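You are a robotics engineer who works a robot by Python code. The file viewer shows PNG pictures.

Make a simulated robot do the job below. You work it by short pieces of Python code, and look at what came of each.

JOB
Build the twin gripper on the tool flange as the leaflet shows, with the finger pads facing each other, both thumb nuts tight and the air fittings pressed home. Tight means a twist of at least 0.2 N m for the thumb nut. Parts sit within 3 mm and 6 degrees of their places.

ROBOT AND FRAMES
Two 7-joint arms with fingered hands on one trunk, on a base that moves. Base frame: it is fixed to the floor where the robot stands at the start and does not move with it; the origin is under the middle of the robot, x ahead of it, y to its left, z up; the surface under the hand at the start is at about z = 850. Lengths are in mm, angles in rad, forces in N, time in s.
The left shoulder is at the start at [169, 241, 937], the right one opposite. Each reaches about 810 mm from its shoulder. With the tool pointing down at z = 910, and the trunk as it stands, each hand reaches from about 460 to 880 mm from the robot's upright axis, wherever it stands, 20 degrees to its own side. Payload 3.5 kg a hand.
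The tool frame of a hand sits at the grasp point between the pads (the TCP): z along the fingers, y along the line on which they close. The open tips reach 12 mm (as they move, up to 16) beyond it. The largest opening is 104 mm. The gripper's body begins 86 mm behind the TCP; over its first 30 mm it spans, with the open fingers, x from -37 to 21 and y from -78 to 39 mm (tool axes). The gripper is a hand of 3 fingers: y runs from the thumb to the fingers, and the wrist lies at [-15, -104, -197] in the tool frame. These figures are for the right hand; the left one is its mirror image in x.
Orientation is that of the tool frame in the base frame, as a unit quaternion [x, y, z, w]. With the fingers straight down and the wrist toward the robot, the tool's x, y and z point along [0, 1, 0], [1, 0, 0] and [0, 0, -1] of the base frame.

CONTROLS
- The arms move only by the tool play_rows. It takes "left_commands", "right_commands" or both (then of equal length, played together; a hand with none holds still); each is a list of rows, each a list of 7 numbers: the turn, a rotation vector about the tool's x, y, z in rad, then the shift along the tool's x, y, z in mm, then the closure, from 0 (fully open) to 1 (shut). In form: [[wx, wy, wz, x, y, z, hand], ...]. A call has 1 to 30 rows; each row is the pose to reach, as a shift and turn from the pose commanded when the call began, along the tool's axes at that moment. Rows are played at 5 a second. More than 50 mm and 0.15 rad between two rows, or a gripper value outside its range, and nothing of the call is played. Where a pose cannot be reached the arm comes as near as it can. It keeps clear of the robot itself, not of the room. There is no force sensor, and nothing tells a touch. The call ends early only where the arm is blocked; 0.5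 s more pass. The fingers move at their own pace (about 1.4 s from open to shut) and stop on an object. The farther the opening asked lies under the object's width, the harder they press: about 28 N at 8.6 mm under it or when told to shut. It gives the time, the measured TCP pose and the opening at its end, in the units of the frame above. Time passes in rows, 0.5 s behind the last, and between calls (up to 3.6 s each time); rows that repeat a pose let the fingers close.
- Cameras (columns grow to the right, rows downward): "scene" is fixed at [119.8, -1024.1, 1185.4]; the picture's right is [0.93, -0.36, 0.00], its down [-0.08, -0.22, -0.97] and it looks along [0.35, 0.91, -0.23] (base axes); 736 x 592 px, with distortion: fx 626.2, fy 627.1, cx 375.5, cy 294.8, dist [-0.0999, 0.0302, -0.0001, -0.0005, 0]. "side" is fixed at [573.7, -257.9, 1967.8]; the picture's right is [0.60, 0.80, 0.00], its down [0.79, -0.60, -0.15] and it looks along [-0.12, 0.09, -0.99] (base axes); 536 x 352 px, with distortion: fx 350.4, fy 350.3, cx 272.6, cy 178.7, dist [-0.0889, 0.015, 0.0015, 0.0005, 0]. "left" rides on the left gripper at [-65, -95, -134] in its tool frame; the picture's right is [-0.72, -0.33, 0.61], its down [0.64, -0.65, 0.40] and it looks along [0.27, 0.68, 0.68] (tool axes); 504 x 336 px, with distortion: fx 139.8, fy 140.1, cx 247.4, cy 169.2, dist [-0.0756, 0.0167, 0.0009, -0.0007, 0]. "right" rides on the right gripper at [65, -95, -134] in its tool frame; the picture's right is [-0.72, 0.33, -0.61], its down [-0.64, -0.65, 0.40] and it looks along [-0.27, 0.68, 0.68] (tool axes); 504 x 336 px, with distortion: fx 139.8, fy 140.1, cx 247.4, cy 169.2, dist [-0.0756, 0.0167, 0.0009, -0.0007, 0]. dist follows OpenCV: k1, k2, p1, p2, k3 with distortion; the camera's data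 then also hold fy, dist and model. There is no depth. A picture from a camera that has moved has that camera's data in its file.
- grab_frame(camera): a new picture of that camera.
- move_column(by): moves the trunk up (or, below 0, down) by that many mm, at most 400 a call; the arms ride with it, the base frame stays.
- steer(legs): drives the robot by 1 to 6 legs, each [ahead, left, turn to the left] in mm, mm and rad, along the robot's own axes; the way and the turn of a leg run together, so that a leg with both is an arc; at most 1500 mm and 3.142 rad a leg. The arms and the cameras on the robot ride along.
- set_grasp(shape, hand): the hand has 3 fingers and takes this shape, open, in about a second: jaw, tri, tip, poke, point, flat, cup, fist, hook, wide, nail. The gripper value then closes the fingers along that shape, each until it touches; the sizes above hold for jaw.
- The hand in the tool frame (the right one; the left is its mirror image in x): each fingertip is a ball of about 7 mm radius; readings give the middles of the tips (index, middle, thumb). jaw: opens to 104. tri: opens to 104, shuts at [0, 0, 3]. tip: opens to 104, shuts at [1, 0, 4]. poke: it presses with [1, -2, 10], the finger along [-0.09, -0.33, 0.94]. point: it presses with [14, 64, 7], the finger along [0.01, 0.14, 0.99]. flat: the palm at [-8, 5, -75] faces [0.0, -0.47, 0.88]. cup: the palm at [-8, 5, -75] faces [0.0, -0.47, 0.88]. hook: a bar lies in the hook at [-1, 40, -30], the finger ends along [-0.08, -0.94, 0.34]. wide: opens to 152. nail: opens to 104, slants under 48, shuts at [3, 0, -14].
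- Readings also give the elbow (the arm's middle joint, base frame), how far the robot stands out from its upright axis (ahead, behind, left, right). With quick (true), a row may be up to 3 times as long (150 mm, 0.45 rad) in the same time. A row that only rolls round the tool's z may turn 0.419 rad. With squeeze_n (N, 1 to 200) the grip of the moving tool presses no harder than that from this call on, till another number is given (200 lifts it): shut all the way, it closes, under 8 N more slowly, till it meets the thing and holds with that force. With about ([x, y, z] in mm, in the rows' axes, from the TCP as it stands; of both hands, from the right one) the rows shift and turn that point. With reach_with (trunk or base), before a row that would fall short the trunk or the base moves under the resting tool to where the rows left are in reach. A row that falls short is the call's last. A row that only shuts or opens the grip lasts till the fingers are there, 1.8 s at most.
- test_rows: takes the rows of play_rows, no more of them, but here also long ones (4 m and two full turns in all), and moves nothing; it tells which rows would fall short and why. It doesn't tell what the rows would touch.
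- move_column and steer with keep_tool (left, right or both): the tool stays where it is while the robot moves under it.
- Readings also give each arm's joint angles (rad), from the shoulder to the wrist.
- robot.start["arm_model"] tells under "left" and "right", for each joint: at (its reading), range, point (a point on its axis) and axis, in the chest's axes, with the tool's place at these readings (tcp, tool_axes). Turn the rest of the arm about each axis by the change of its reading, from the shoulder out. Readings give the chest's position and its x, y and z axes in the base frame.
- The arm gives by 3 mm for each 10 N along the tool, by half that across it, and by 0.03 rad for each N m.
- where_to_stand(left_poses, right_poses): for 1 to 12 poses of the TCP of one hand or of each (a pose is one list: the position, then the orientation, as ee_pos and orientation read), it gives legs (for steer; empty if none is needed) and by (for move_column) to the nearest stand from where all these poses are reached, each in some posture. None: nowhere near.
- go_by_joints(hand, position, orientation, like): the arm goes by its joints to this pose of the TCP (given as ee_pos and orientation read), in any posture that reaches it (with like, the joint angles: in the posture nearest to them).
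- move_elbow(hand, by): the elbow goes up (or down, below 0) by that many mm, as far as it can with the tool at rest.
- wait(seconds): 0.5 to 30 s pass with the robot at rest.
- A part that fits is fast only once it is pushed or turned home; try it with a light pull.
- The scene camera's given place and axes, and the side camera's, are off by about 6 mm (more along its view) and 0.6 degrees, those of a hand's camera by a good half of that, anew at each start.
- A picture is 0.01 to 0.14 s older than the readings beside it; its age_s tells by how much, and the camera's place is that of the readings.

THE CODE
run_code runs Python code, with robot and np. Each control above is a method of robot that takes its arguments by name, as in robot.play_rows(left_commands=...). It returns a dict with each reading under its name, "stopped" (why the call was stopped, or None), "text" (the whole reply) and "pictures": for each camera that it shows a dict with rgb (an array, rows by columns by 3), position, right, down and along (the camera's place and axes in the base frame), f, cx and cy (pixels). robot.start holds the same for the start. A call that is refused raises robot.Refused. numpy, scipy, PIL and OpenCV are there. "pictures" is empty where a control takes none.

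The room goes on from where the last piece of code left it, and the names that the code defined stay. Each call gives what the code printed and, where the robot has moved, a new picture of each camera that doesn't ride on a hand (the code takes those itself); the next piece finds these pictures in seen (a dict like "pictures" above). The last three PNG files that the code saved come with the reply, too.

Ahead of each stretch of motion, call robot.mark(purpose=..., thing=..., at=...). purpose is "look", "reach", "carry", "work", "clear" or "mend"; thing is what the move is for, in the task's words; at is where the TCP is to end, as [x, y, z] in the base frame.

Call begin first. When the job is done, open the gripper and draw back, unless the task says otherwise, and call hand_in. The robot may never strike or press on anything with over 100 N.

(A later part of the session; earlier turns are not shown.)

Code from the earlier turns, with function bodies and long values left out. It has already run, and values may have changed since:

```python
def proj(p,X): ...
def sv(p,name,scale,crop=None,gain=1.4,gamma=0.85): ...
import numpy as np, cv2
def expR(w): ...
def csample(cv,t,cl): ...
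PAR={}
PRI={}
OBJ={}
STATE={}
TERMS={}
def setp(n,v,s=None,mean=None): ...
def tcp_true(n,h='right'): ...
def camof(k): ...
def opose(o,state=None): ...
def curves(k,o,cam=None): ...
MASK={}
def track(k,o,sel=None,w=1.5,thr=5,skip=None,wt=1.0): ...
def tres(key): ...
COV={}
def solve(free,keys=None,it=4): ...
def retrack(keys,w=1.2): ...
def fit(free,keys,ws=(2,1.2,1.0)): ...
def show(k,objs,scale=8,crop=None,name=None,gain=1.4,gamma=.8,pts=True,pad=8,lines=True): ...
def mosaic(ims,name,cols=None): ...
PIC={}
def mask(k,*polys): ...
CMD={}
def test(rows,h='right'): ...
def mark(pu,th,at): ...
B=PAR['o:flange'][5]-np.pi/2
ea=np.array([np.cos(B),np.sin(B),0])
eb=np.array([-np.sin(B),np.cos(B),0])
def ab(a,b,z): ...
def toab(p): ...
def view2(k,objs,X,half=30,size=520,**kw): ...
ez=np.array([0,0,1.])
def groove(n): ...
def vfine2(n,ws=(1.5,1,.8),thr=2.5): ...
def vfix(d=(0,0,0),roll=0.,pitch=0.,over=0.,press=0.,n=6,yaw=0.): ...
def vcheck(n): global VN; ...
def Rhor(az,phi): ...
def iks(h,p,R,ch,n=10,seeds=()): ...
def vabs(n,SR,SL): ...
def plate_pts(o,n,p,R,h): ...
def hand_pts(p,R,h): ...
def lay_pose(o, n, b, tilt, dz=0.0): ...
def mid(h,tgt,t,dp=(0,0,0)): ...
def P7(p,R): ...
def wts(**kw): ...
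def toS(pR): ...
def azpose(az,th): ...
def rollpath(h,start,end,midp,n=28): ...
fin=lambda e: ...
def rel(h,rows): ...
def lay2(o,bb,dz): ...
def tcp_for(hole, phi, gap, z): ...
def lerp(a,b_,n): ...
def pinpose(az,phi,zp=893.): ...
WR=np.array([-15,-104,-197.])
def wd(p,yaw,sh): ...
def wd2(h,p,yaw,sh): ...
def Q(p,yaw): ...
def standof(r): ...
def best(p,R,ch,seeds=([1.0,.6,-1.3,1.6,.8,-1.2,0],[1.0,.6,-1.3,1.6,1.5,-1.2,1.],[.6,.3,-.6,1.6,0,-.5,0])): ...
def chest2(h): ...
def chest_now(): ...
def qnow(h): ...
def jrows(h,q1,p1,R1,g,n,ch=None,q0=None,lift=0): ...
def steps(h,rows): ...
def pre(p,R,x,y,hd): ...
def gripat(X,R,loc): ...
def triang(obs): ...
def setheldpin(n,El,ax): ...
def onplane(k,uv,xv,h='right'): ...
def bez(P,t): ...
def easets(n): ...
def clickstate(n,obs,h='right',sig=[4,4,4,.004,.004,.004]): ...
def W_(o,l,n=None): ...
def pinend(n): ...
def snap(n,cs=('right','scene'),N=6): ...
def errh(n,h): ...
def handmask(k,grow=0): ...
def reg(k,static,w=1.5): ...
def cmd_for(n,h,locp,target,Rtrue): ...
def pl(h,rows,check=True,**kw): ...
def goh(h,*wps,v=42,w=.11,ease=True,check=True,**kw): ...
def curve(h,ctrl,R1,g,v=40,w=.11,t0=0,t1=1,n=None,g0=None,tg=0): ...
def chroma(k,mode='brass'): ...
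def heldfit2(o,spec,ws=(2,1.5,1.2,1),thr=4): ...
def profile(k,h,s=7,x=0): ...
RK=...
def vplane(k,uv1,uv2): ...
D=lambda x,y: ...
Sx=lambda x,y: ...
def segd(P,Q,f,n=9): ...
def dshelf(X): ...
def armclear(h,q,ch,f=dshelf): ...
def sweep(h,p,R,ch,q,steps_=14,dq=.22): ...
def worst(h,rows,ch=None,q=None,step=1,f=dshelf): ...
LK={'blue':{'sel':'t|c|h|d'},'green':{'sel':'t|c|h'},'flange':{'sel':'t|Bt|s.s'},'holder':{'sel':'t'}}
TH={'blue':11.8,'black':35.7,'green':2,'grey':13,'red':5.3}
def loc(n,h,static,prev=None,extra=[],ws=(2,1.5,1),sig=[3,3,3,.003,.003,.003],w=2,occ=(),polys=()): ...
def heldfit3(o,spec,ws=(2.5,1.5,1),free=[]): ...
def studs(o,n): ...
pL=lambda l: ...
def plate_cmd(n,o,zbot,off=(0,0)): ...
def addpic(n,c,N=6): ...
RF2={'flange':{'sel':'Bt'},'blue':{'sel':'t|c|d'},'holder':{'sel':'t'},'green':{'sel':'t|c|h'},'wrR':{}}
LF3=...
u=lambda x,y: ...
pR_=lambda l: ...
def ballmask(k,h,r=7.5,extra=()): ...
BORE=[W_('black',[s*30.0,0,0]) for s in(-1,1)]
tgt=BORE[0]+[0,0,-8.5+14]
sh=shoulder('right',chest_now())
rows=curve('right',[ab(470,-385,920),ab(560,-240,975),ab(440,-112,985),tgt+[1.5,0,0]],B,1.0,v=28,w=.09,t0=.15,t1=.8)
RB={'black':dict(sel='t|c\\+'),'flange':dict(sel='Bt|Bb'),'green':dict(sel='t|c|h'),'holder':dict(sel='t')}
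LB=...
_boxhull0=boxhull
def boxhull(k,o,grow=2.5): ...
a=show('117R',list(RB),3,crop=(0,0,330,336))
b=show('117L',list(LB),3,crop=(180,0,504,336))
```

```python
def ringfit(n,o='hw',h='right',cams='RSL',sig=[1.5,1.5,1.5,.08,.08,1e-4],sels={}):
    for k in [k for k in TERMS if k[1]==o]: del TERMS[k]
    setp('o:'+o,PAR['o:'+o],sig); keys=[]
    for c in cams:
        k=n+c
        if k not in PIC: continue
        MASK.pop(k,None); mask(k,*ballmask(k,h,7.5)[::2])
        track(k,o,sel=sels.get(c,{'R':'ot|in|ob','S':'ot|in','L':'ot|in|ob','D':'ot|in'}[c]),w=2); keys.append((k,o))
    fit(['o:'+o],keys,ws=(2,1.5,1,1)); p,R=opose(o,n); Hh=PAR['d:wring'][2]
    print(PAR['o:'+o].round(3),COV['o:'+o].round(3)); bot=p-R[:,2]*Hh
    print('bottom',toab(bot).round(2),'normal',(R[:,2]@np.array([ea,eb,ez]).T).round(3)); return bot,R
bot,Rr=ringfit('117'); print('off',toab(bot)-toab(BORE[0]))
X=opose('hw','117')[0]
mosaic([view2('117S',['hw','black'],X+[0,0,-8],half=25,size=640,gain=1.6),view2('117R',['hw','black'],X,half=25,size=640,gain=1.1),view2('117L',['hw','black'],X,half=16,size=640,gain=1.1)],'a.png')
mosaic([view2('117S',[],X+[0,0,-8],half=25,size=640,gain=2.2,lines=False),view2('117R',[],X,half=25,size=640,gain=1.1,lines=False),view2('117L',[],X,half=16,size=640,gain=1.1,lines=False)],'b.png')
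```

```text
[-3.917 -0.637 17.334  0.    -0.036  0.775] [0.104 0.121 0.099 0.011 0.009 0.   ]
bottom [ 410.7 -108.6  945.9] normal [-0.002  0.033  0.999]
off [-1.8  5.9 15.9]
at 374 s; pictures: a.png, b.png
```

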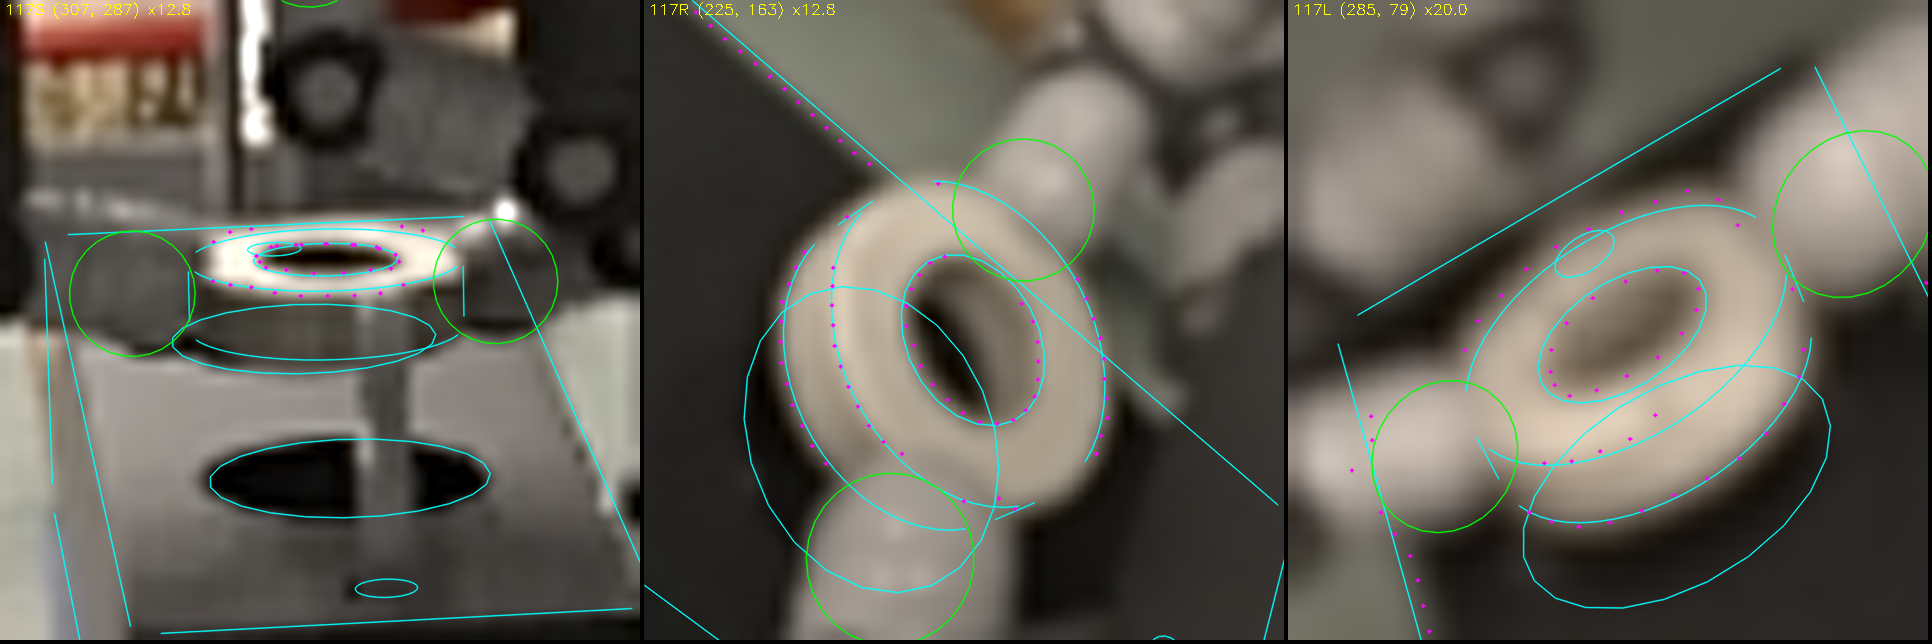

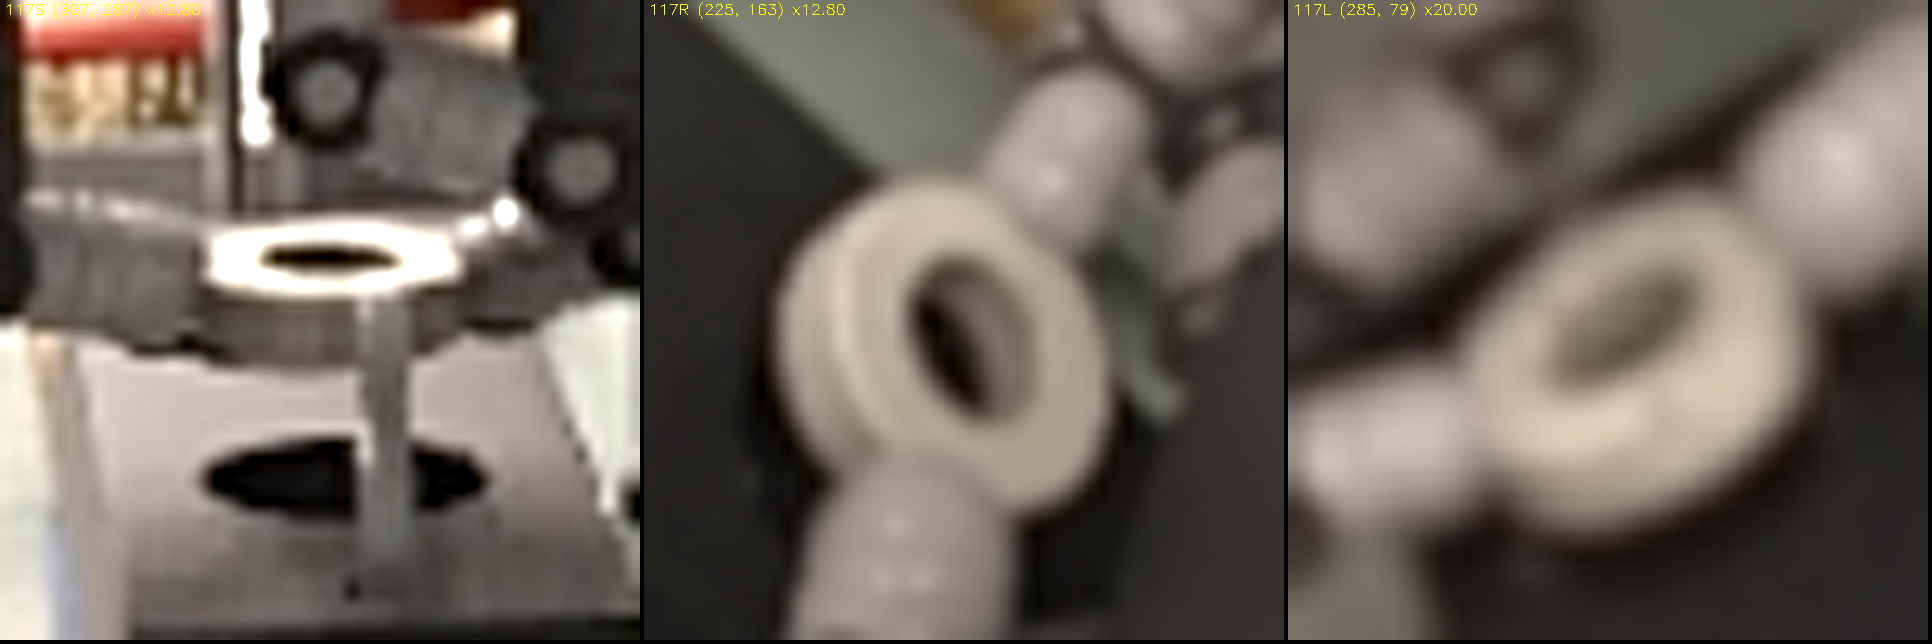

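```python
def ring_cmd(n,o,tgt,level=0.7):
    h=OBJ[o]['held']; tp,tR=tcp_true(n,h); p,R=opose(o,n); bot=p-R[:,2]*PAR['d:wring'][2]
    dR=expR(level*np.cross(R[:,2],ez)); cp,cR=STATE[n]['cmds'][h]
    return cp+(tgt+dR@(tp-bot)-tp),dR@cR
pc,Rc_=ring_cmd('117','hw',BORE[0]+[0,0,2.5]-0.3*ea)
p0,R0=CMD['right']; print(toab(pc)-toab(p0))
mark('carry','white ring',pc)
rows=[(np.r_[p0[:2]+(pc-p0)[:2]*f,p0[2]+(pc-p0)[2]*g],Rc_,1.0) for f,g in ((.6,.3),(1,.65),(1,.9),(1,1))]
pl('right',rows,squeeze_n=5)
snap('118',('right','scene','left'))
PR_=[[(236,195),(300,190),(300,245),(228,235)]]; PL_=[[(262,50),(335,50),(335,95),(262,108)]]
loc('118','right',RB,prev='117',occ=['hw'],polys=PR_); loc('118','left',LB,prev='117',occ=['hw'],polys=PL_)
bot,Rr=ringfit('118'); print('off',toab(bot)-toab(BORE[0]))
def ringview(n,o='hw'):
    X=opose(o,n)[0]; ks=[(n+c,hf,g) for c,hf,g in (('S',25,1.8),('R',25,1.3),('L',16,1.3)) if n+c in PIC]
    mosaic([view2(k,[o,'black'],X,half=hf,size=640,gain=g) for k,hf,g in ks]+[view2(k,[],X,half=hf,size=640,gain=g*1.5,lines=False) for k,hf,g in ks],'a.png',len(ks))
ringview('118')
```

```text
[  1.5  -5.6 -13.5]
t=375.2 stop=None pos=[ 379.1 -204.2  922. ] yaw=-0.210 tilt=[-0.     0.023] gap=25.8 tips=[[3.0, 18.4, -14.3], [-9.0, -3.0, -56.7], [1.8, -22.5, -14.8]]
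  q=[1.431, 0.339, -1.862, 2.299, 0.609, -1.803, 2.149] elbow=[355.4, -466.1, 1161.0] chest=[68.9, -135.6, 1243.0] base=[31.8, -134.4, -0.055]
  read-cmd=[-1.4  1.3  0. ] rot=[0.    0.004 0.005]
  TEXT: right joints allow a turn about the tool's z of: [0.873, -1.571]
true 118 right [ 377.71 -203.41  923.88] true-cmd [-2.81  2.09  1.9 ] [-0.005  0.005  0.002] n [-0.705  0.788  1.566 -0.003  0.001 -0.003] sd [0.08 0.08 0.13]
true 118 left [ 502.4   -21.2  1001.74] true-cmd [0.65 1.07 1.74] [ 0.001  0.007 -0.004] n [ 1.41  -0.18   0.177 -0.001  0.005 -0.002] sd [0.19 0.18 0.17]
[-3.458 -0.047 16.701  0.018 -0.038  0.775] [0.102 0.125 0.103 0.012 0.009 0.   ]
bottom [ 412.5 -115.4  932.8] normal [-0.013  0.021  1.   ]
off [ 0.  -0.9  2.8]
at 375 s; pictures: scene, side, a.png
```

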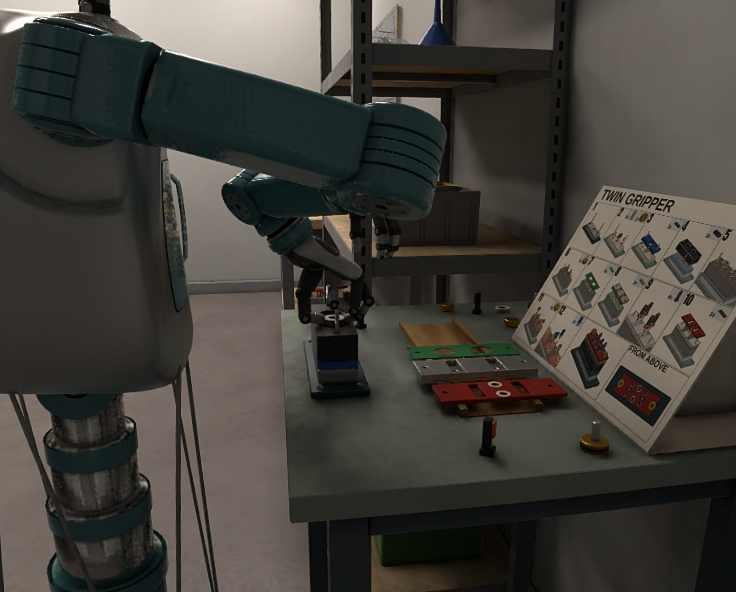

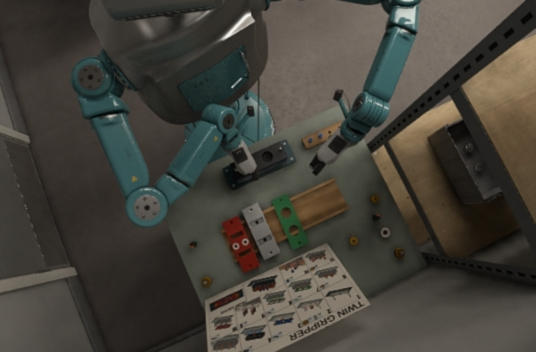

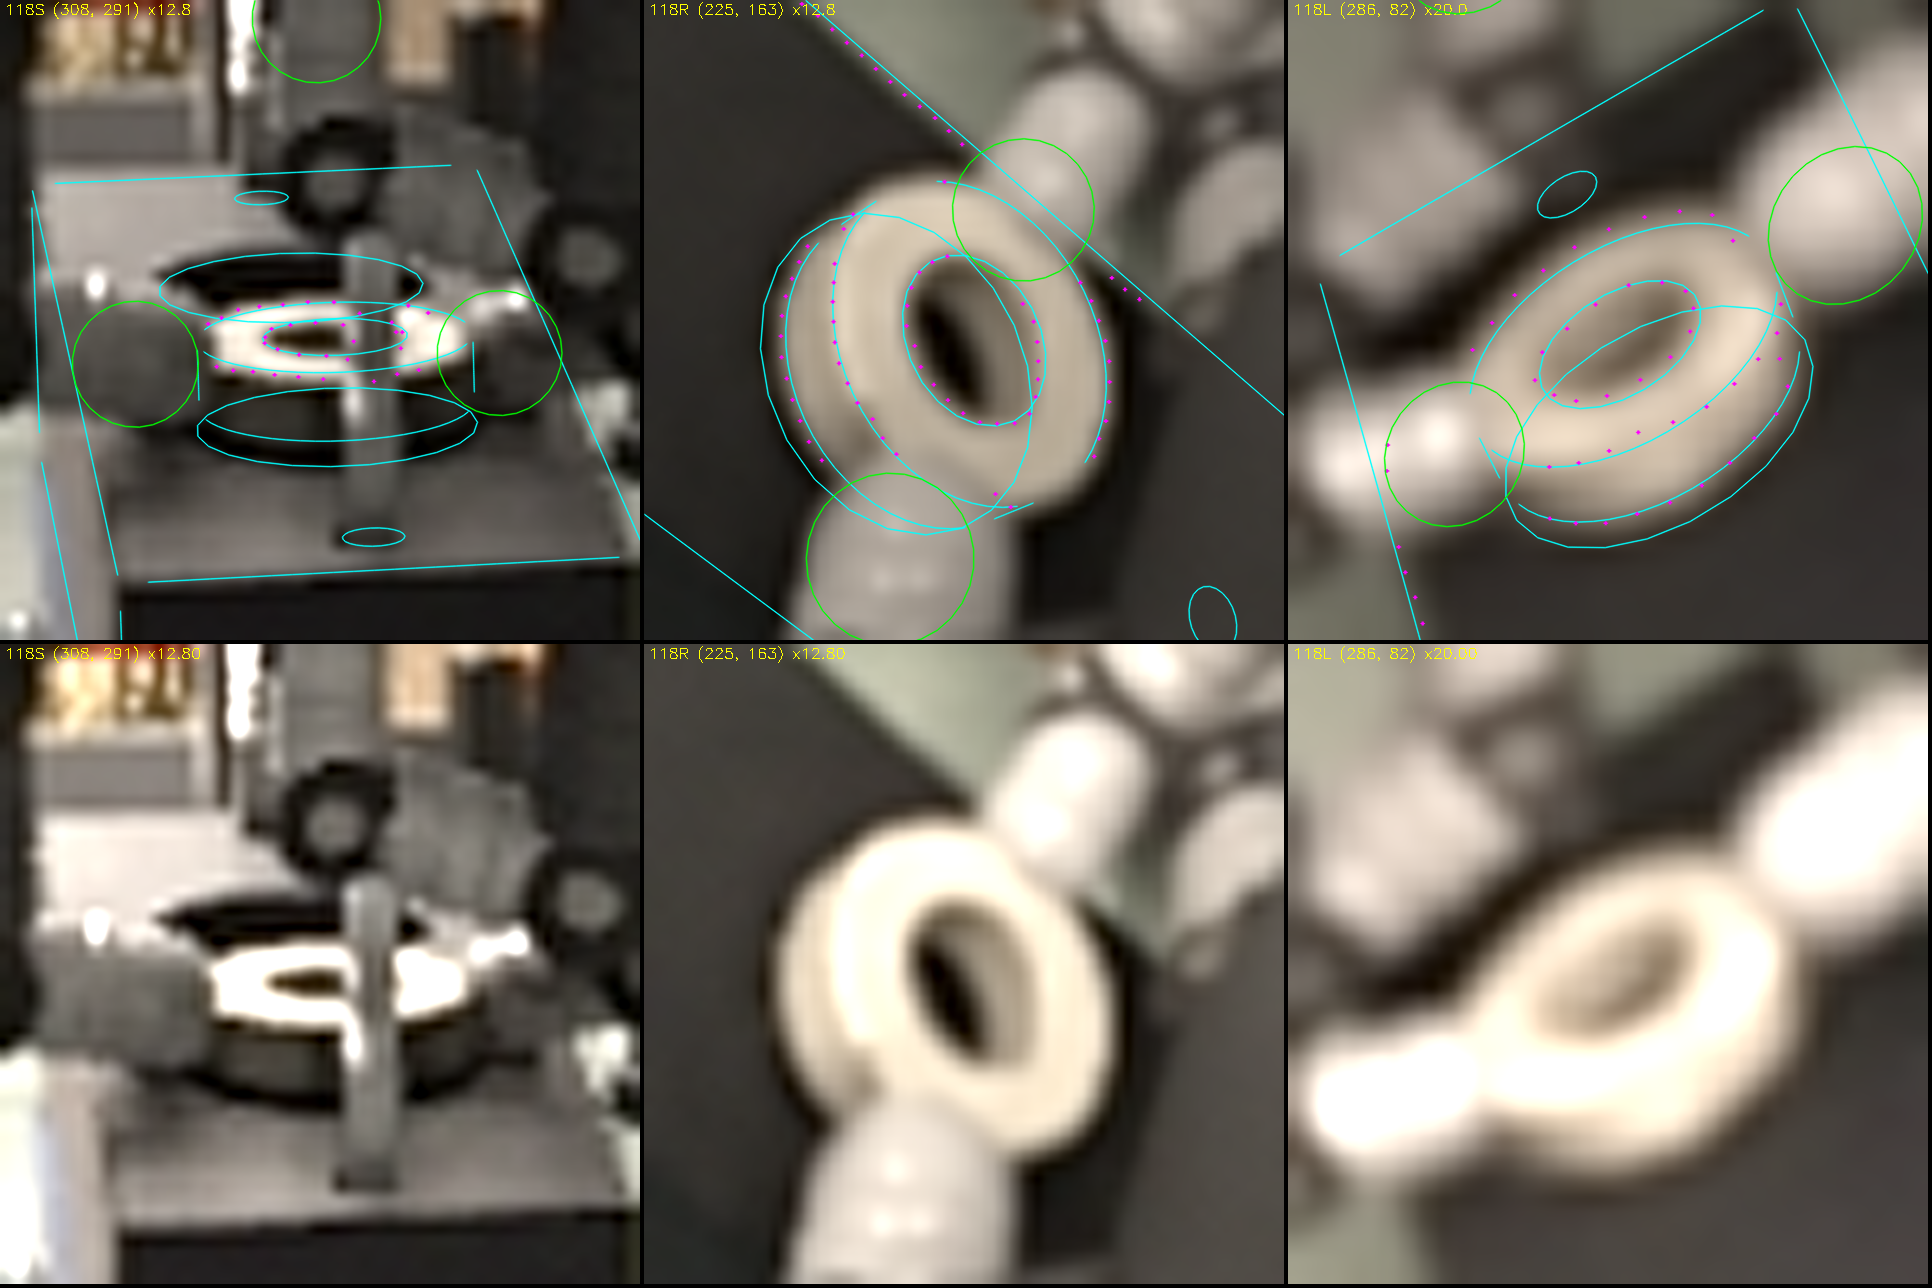

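```python
bk0=PAR['o:black'].copy(); cs0=PAR['cam:scene'].copy(); print(PRI['cam:scene'],cs0)
def jointring(ns,bore,o='hw',h='right'):
    keys=[]
    for n in ns:
        for c,sel in (('R','ot|in|ob'),('S','ot|in'),('L','ot|in|ob')):
            k=n+c
            if k not in PIC: continue
            MASK.pop(k,None); mask(k,*ballmask(k,h,7.5)[::2])
            if c=='S': mask(k,STUDM)
            track(k,o,sel=sel,w=1.5); keys.append((k,o))
    return keys
STUDM=np.array([[333.5,307],[340.5,307],[340.5,335],[333.5,335]])
keys=jointring(['117','118'],0)
MASK.pop('117S',None); mask('117S',STUDM); track('117S','black',sel='c-|t-x|v',w=1.5)
kb=[('117S','black')]
for n in('117','118'):
    kb+=[(n+'R',o) for o in RB]+[(n+'L',o) for o in LB]
setp('o:black',bk0,[.5,.5,.5,.003,.003,.005])
fr=['o:hw','o:black']+['n:%s:%s'%(n,h) for n in('117','118') for h in('right','left')]
for w in (1.5,1,1):
    retrack(keys,w); solve(fr,keys+kb,3)
print(PAR['o:black']-bk0,PAR['o:hw'])
for n in('117','118'):
    p,R=opose('hw',n); print(toab(p-R[:,2]*7.8)-toab(W_('black',[-30,0,0])),(R[:,2]@np.array([ea,eb,ez]).T).round(3))
for k in keys+kb[:1]: r=tres(k); print(k,len(r),np.sqrt(np.mean(r**2)).round(2),end='; ')
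mosaic([view2('117S',['hw','black'],W_('black',[-30,0,8]),half=25,size=900,gain=1.6),view2('118S',['hw','black'],W_('black',[-30,0,8]),half=25,size=900,gain=1.6)],'a.png')
```

```text
(array([0., 0., 0., 0., 0., 0.]), array([5.   , 5.   , 8.   , 0.008, 0.008, 0.008])) [ 2.721 -0.315 -0.643 -0.005  0.003 -0.003]
[-0.511 -0.084 -0.171  0.002  0.006 -0.008] [-3.936 -0.571 17.363  0.01  -0.037  0.775]
[-1.1  6.  16.2] [-0.012  0.033  0.999]
[ 0.2 -0.3  3. ] [-0.006  0.017  1.   ]
('117R', 'hw') 60 0.98; ('117S', 'hw') 34 1.38; ('117L', 'hw') 43 1.13; ('118R', 'hw') 59 0.93; ('118S', 'hw') 22 0.83; ('118L', 'hw') 45 1.02; ('117S', 'black') 66 0.95;
at 375 s; pictures: a.png
```

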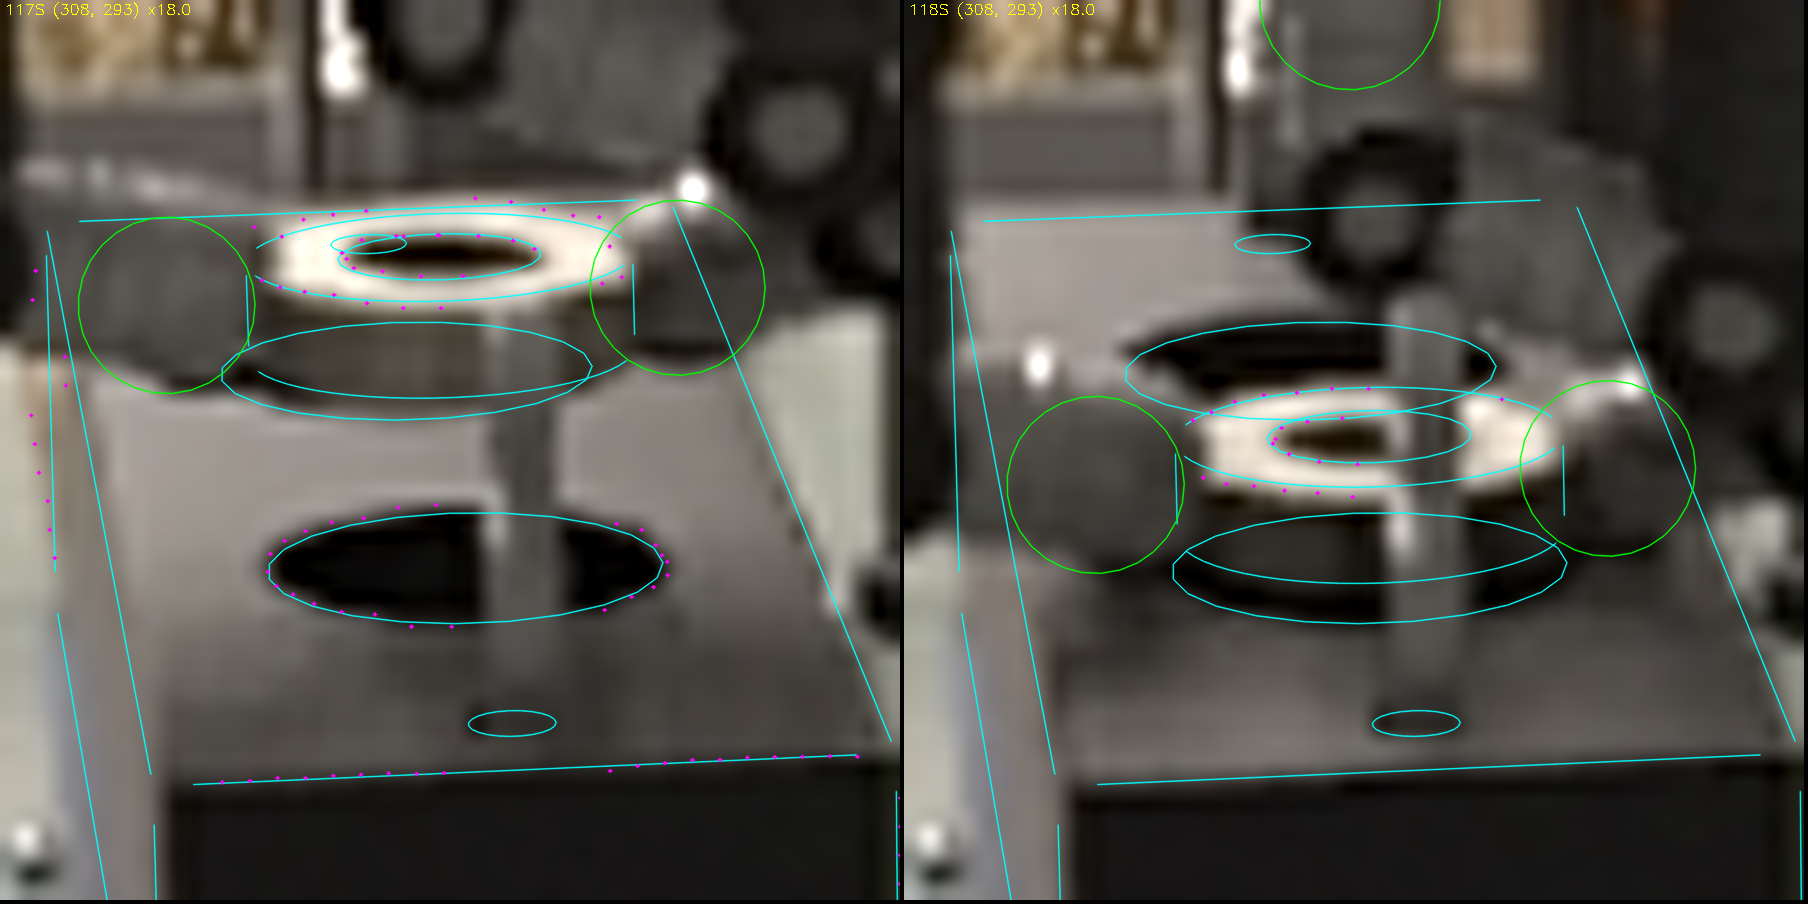

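```python
p0,R0=CMD['right']; pc=p0-0.35*ea+0.5*eb+[0,0,-2.8]
mark('carry','white ring',pc)
pl('right',[(pc+[0,0,1],R0,1.0),(pc,R0,1.0),(pc,R0,1.0)],squeeze_n=5)
snap('119',('right','scene','left'))
loc('119','right',RB,prev='118',occ=['hw'],polys=PR_); loc('119','left',LB,prev='118',occ=['hw'],polys=PL_)
p,R=opose('hw','119'); print(toab(p-R[:,2]*7.8)-toab(W_('black',[-30,0,0])))
ringview('119')
```

```text
t=376.2 stop=None pos=[ 379.4 -204.2  921.4] yaw=-0.213 tilt=[0.007 0.024] gap=25.9 tips=[[3.0, 18.4, -14.3], [-9.0, -3.0, -56.7], [1.8, -22.5, -14.8]]
  q=[1.426, 0.339, -1.868, 2.299, 0.599, -1.805, 2.152] elbow=[353.5, -464.3, 1162.9] chest=[68.9, -135.6, 1243.0] base=[31.8, -134.4, -0.055]
  read-cmd=[-0.9  0.7  2.2] rot=[ 0.001 -0.004  0.002]
  TEXT: right joints allow a turn about the tool's z of: [0.873, -1.571]
true 119 right [ 377.94 -203.19  921.52] true-cmd [-2.35  1.75  2.34] [-0.002 -0.003 -0.001] n [-1.08   1.359  0.791 -0.002  0.    -0.003] sd [0.08 0.08 0.13]
true 119 left [ 501.94  -21.43 1001.84] true-cmd [0.19 0.84 1.84] [ 0.001  0.004 -0.005] n [ 0.954 -0.355  0.321 -0.     0.003 -0.001] sd [0.19 0.17 0.17]
[0.2 0.  1.4]
at 376 s; pictures: scene, side, a.png
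```

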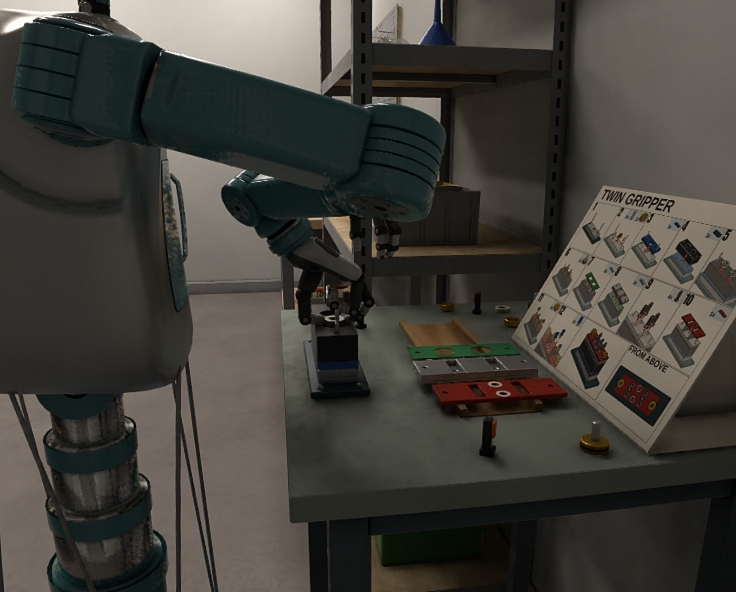

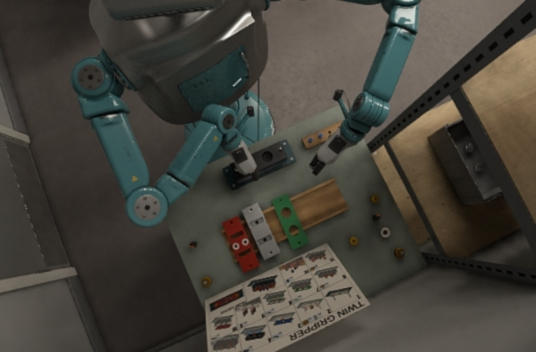

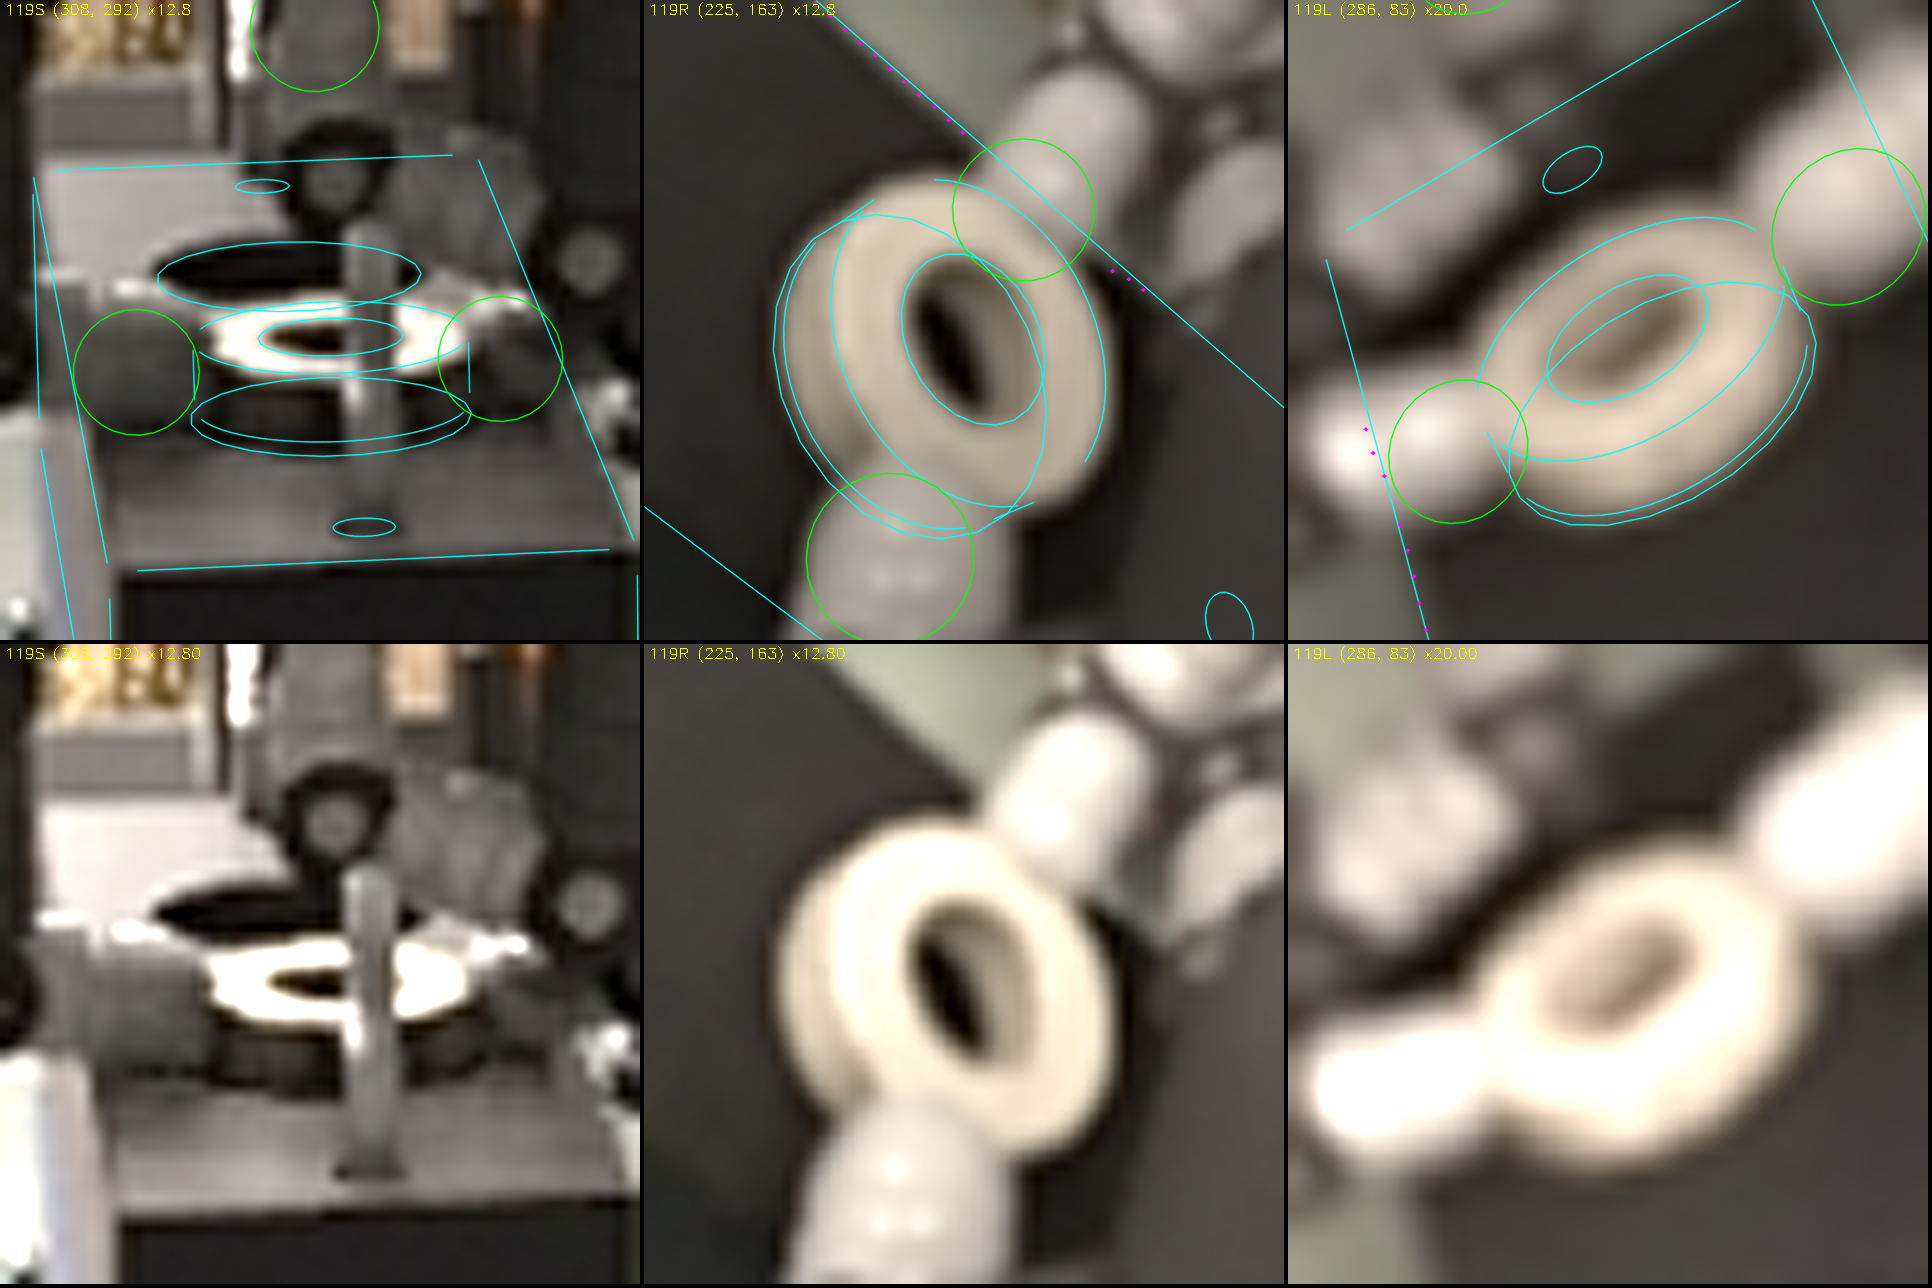

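```python
p0,R0=CMD['right']
mark('clear','white ring',p0)
pl('right',[(p0,R0,0.6)],squeeze_n=5)
snap('120',('right','scene','left'))
ringview('120')
```

```text
t=377.7 stop=None pos=[ 378.7 -204.7  920.8] yaw=-0.210 tilt=[0.004 0.024] gap=45.6 tips=[[1.7, 30.5, -13.3], [-9.5, -3.6, -47.4], [0.6, -30.7, -14.7]]
  q=[1.428, 0.339, -1.862, 2.299, 0.606, -1.803, 2.15] elbow=[353.5, -464.3, 1162.9] chest=[68.6, -135.6, 1243.0] base=[31.8, -134.4, -0.055]
  read-cmd=[-1.6  0.2  1.6] rot=[ 0.001 -0.001  0.005]
  TEXT: right joints allow a turn about the tool's z of: [0.873, -1.571]
at 378 s; pictures: scene, side, a.png
```

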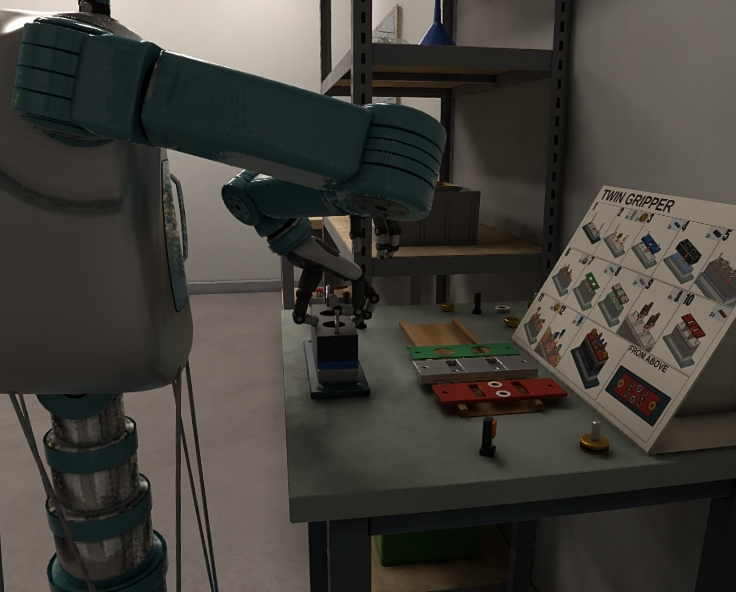

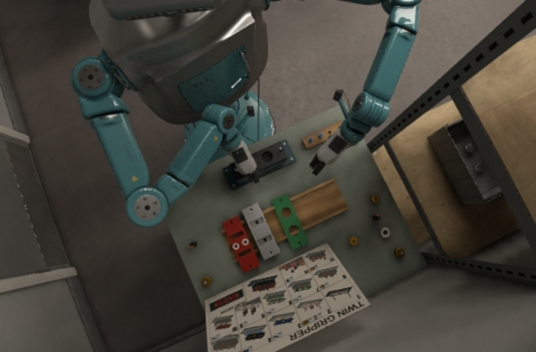

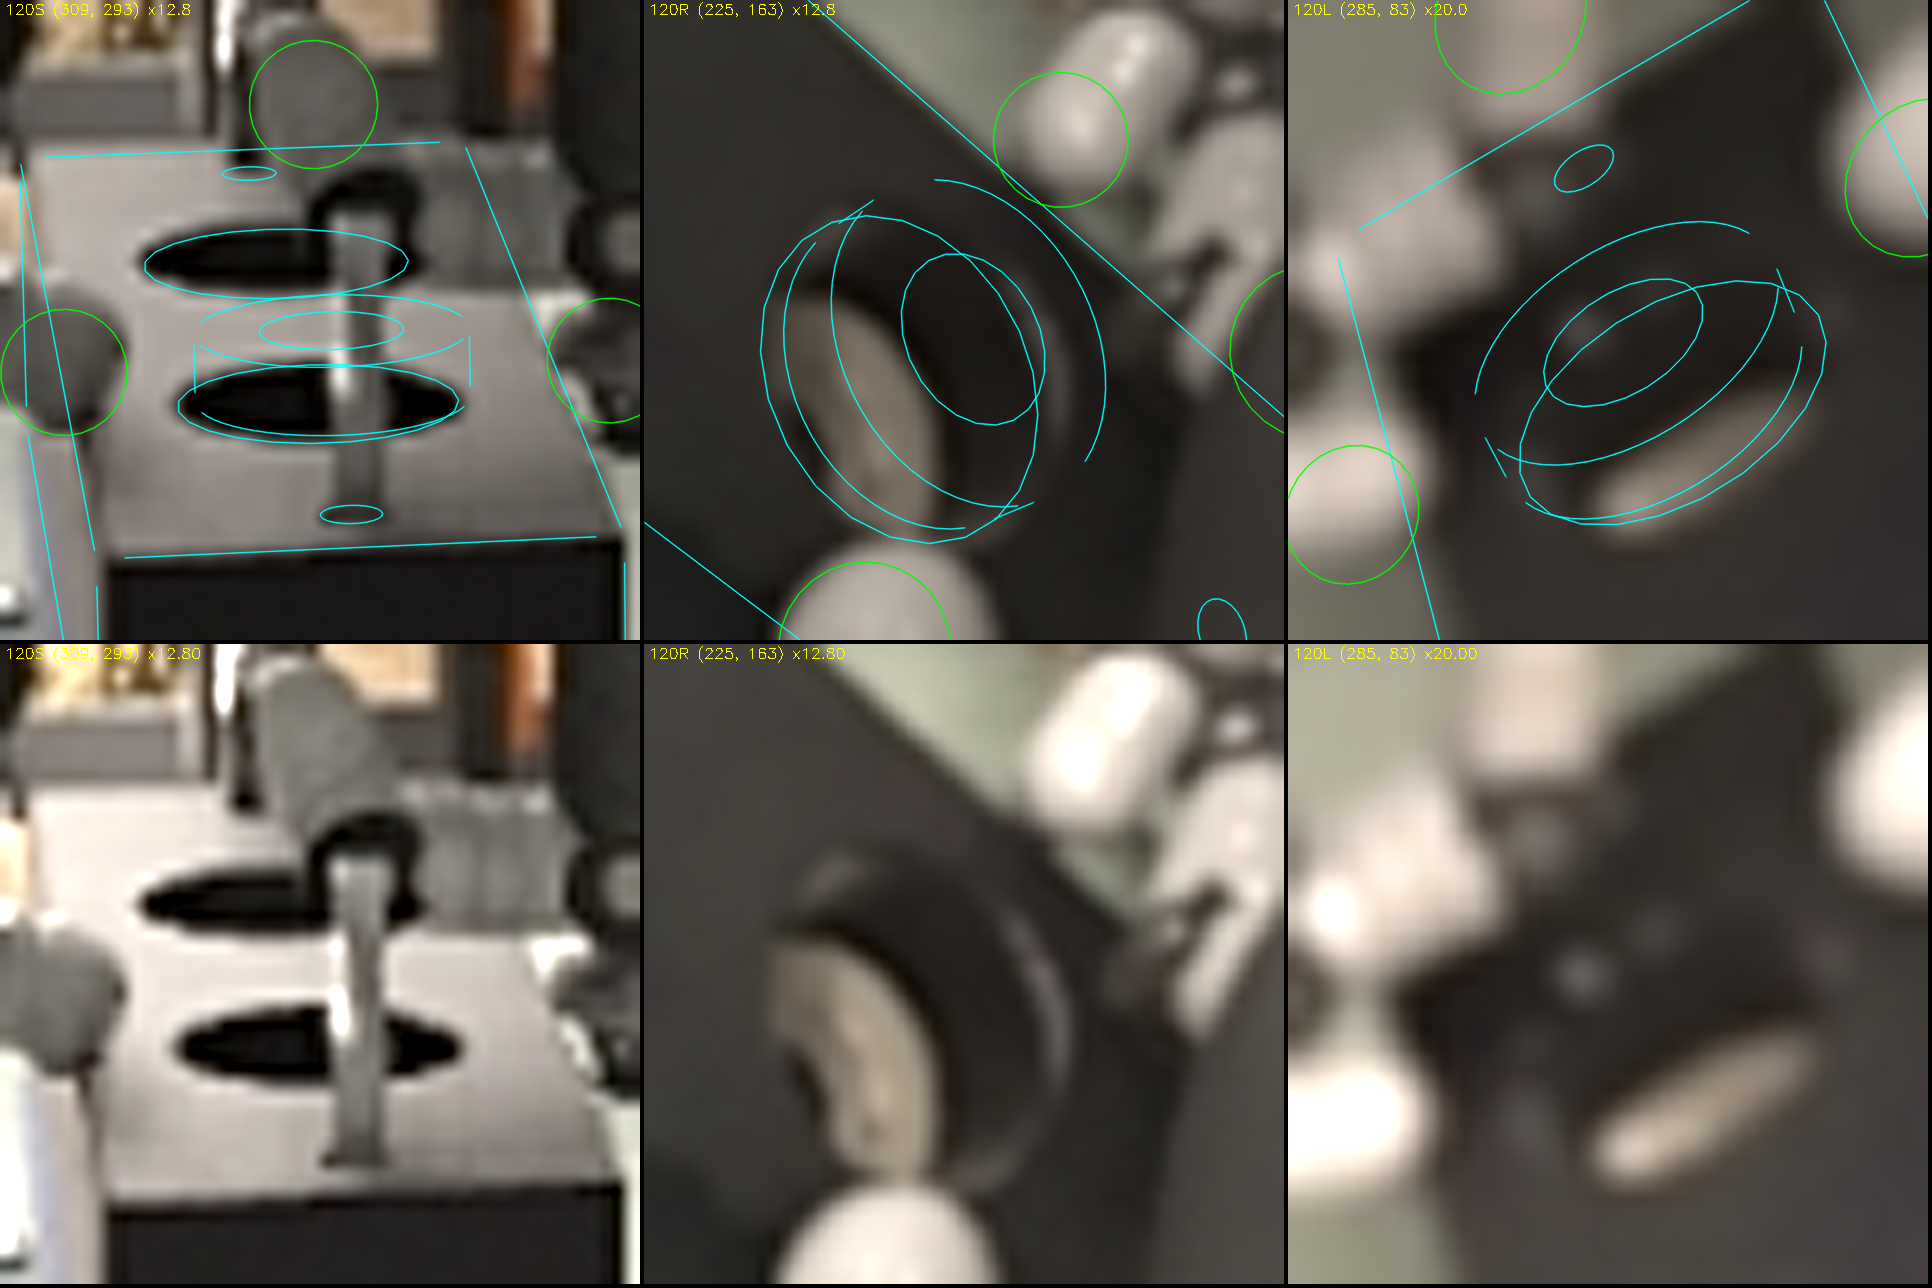

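```python
loc('120','right',RB,prev='119',polys=PR_); loc('120','left',LB,prev='119',polys=PL_)
BORE=[W_('black',[s*30.0,0,0]) for s in(-1,1)]
def depthview(n,bore,zs,name='a.png',r=15.4,ri=8.1):
    ims=[]
    for c,hf in (('R',22),('L',14)):
        k=n+c; cam=camof(k); X=bore; uv=proj(cam,X)[0]; cr=(int(uv[0]-hf),int(uv[1]-hf),int(uv[0]+hf),int(uv[1]+hf)); s=900/(2*hf)
        im=sv(PIC[k],None,s,cr,2.2,.8).copy(); t=np.linspace(0,2*np.pi,60)
        for z,colr in zip(zs,[(0,255,255),(255,0,0),(0,255,0),(255,255,0),(255,0,255)]):
            for rr in ((r,ri) if z else (16,)):
                P=X+np.c_[rr*np.cos(t),rr*np.sin(t),0*t-z]; u_=((proj(cam,P)-cr[:2]+.5)*s).astype(np.int32); cv2.polylines(im,[u_],True,colr,1,cv2.LINE_AA)
        ims.append(im)
    mosaic(ims,name)
depthview('120',BORE[0],[0,18,22])
```

```text
true 120 right [ 377.31 -202.87  922.34] true-cmd [-2.98  2.07  3.16] [-0.002  0.003  0.001] n [-1.753  1.648  1.303 -0.001  0.002 -0.004] sd [0.08 0.08 0.12]
true 120 left [ 502.02  -21.39 1001.96] true-cmd [0.26 0.88 1.96] [ 0.002  0.005 -0.004] n [ 1.216 -0.363  0.339 -0.     0.003 -0.001] sd [0.19 0.17 0.17]
at 378 s; pictures: a.png
```

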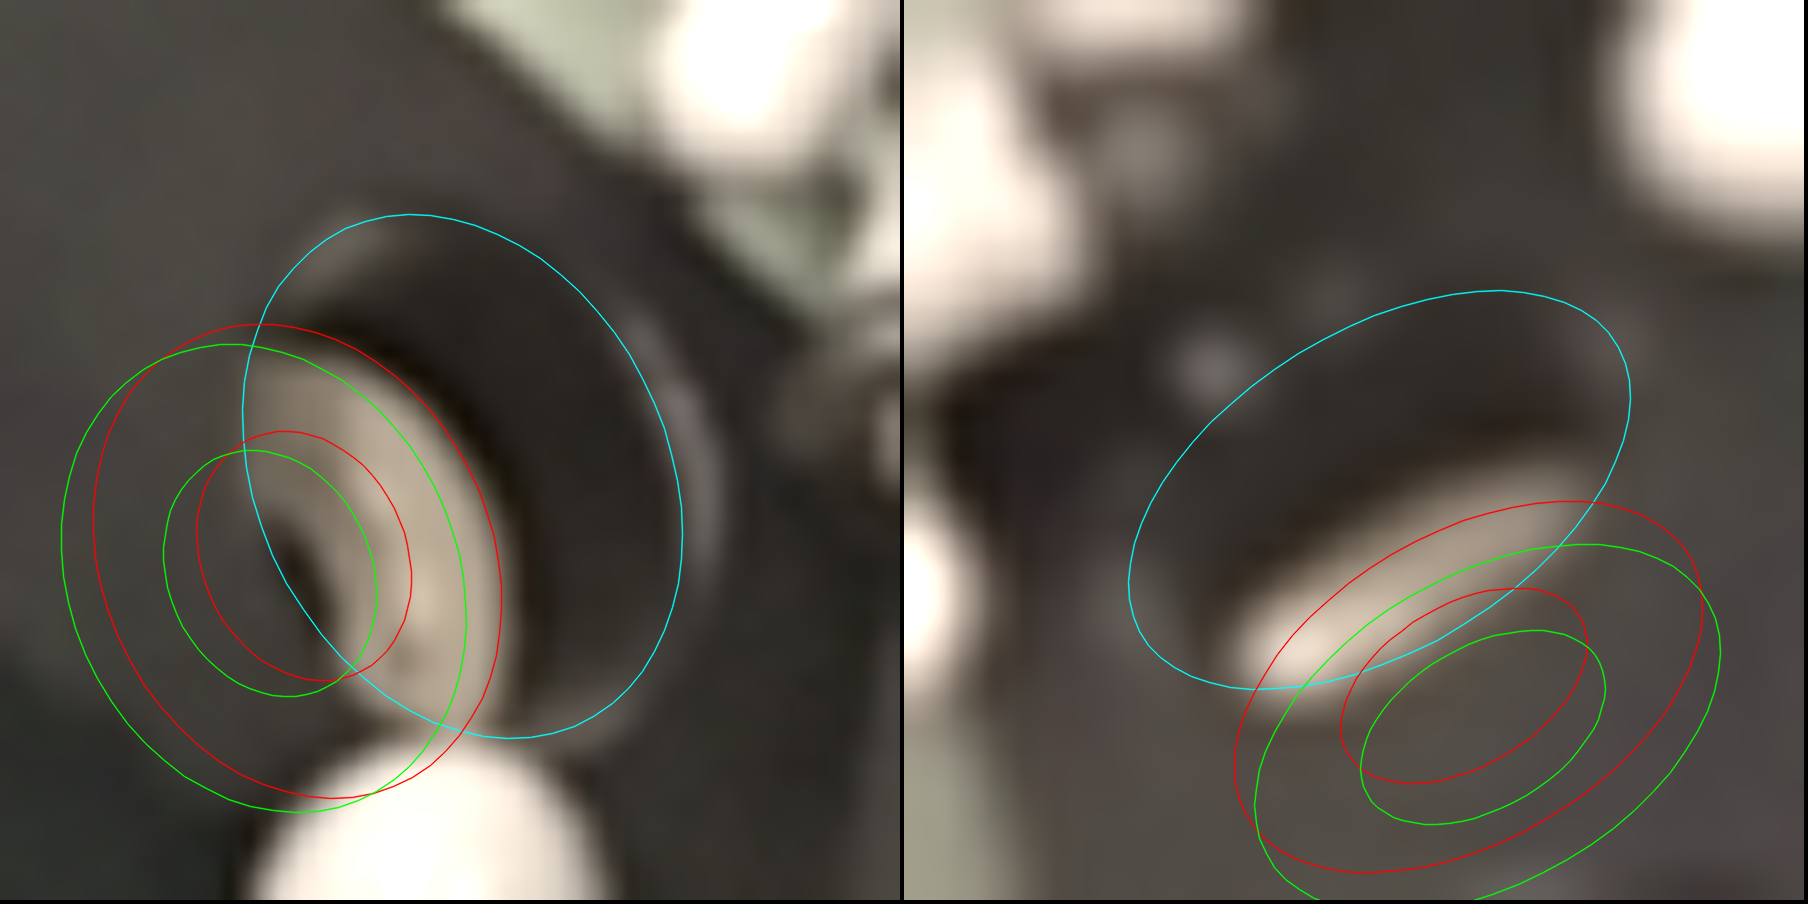

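```python
def boremask(k,bore,shrink=1.2):
    cam=camof(k); t=np.linspace(0,2*np.pi,60); P=bore+np.c_[(16-shrink)*np.cos(t),(16-shrink)*np.sin(t),0*t]
    m=np.ones(PIC[k]['f32'].shape[:2],np.uint8); cv2.fillPoly(m,[np.round(proj(cam,P)*16).astype(np.int32)],0,8,4); MASK[k]=m
for k in [k for k in TERMS if k[1]=='wrR']: del TERMS[k]
setp('o:wrR',np.r_[BORE[0]-[0,0,18.5],-.15,0,0],[.4,.4,5,.3,.3,1e-4])
for k in('120R','120L'): boremask(k,BORE[0]); track(k,'wrR',sel='otf',w=2.5,thr=12)
fit(['o:wrR'],[('120R','wrR'),('120L','wrR')],ws=(2.5,2,1.5,1))
p,R=opose('wrR'); print(toab(p)-toab(BORE[0]),(R[:,2]@np.array([ea,eb,ez]).T).round(3),COV['o:wrR'])
mosaic([view2('120R',['wrR'],BORE[0],half=22,size=900,gain=2.2),view2('120L',['wrR'],BORE[0],half=14,size=900,gain=2.2)],'a.png')
# far bore: floor visible?
ims=[]
for k in ('117R','120R'):
    cam=camof(k); X=BORE[1]; hf=18; uv=proj(cam,X)[0]; cr=(int(uv[0]-hf),int(uv[1]-hf),int(uv[0]+hf),int(uv[1]+hf)); s=900/(2*hf)
    im=sv(PIC[k],None,s,cr,9,.8).copy(); t=np.linspace(0,2*np.pi,60)
    for z,colr in zip([0,24,28,32],[(0,255,255),(255,0,0),(0,255,0),(255,255,0),(255,0,255)]):
        P=X+np.c_[16*np.cos(t),16*np.sin(t),0*t-z]; u_=((proj(cam,P)-cr[:2]+.5)*s).astype(np.int32)
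        for q in u_: cv2.circle(im,tuple(map(int,q)),2,colr,-1)
    ims.append(im)
mosaic(ims,'b.png')
```

```text
[ -0.1   0.1 -17.5] [0.109 0.092 0.99 ] [0.391 0.38  0.885 0.071 0.048 0.   ]
at 378 s; pictures: a.png, b.png
```

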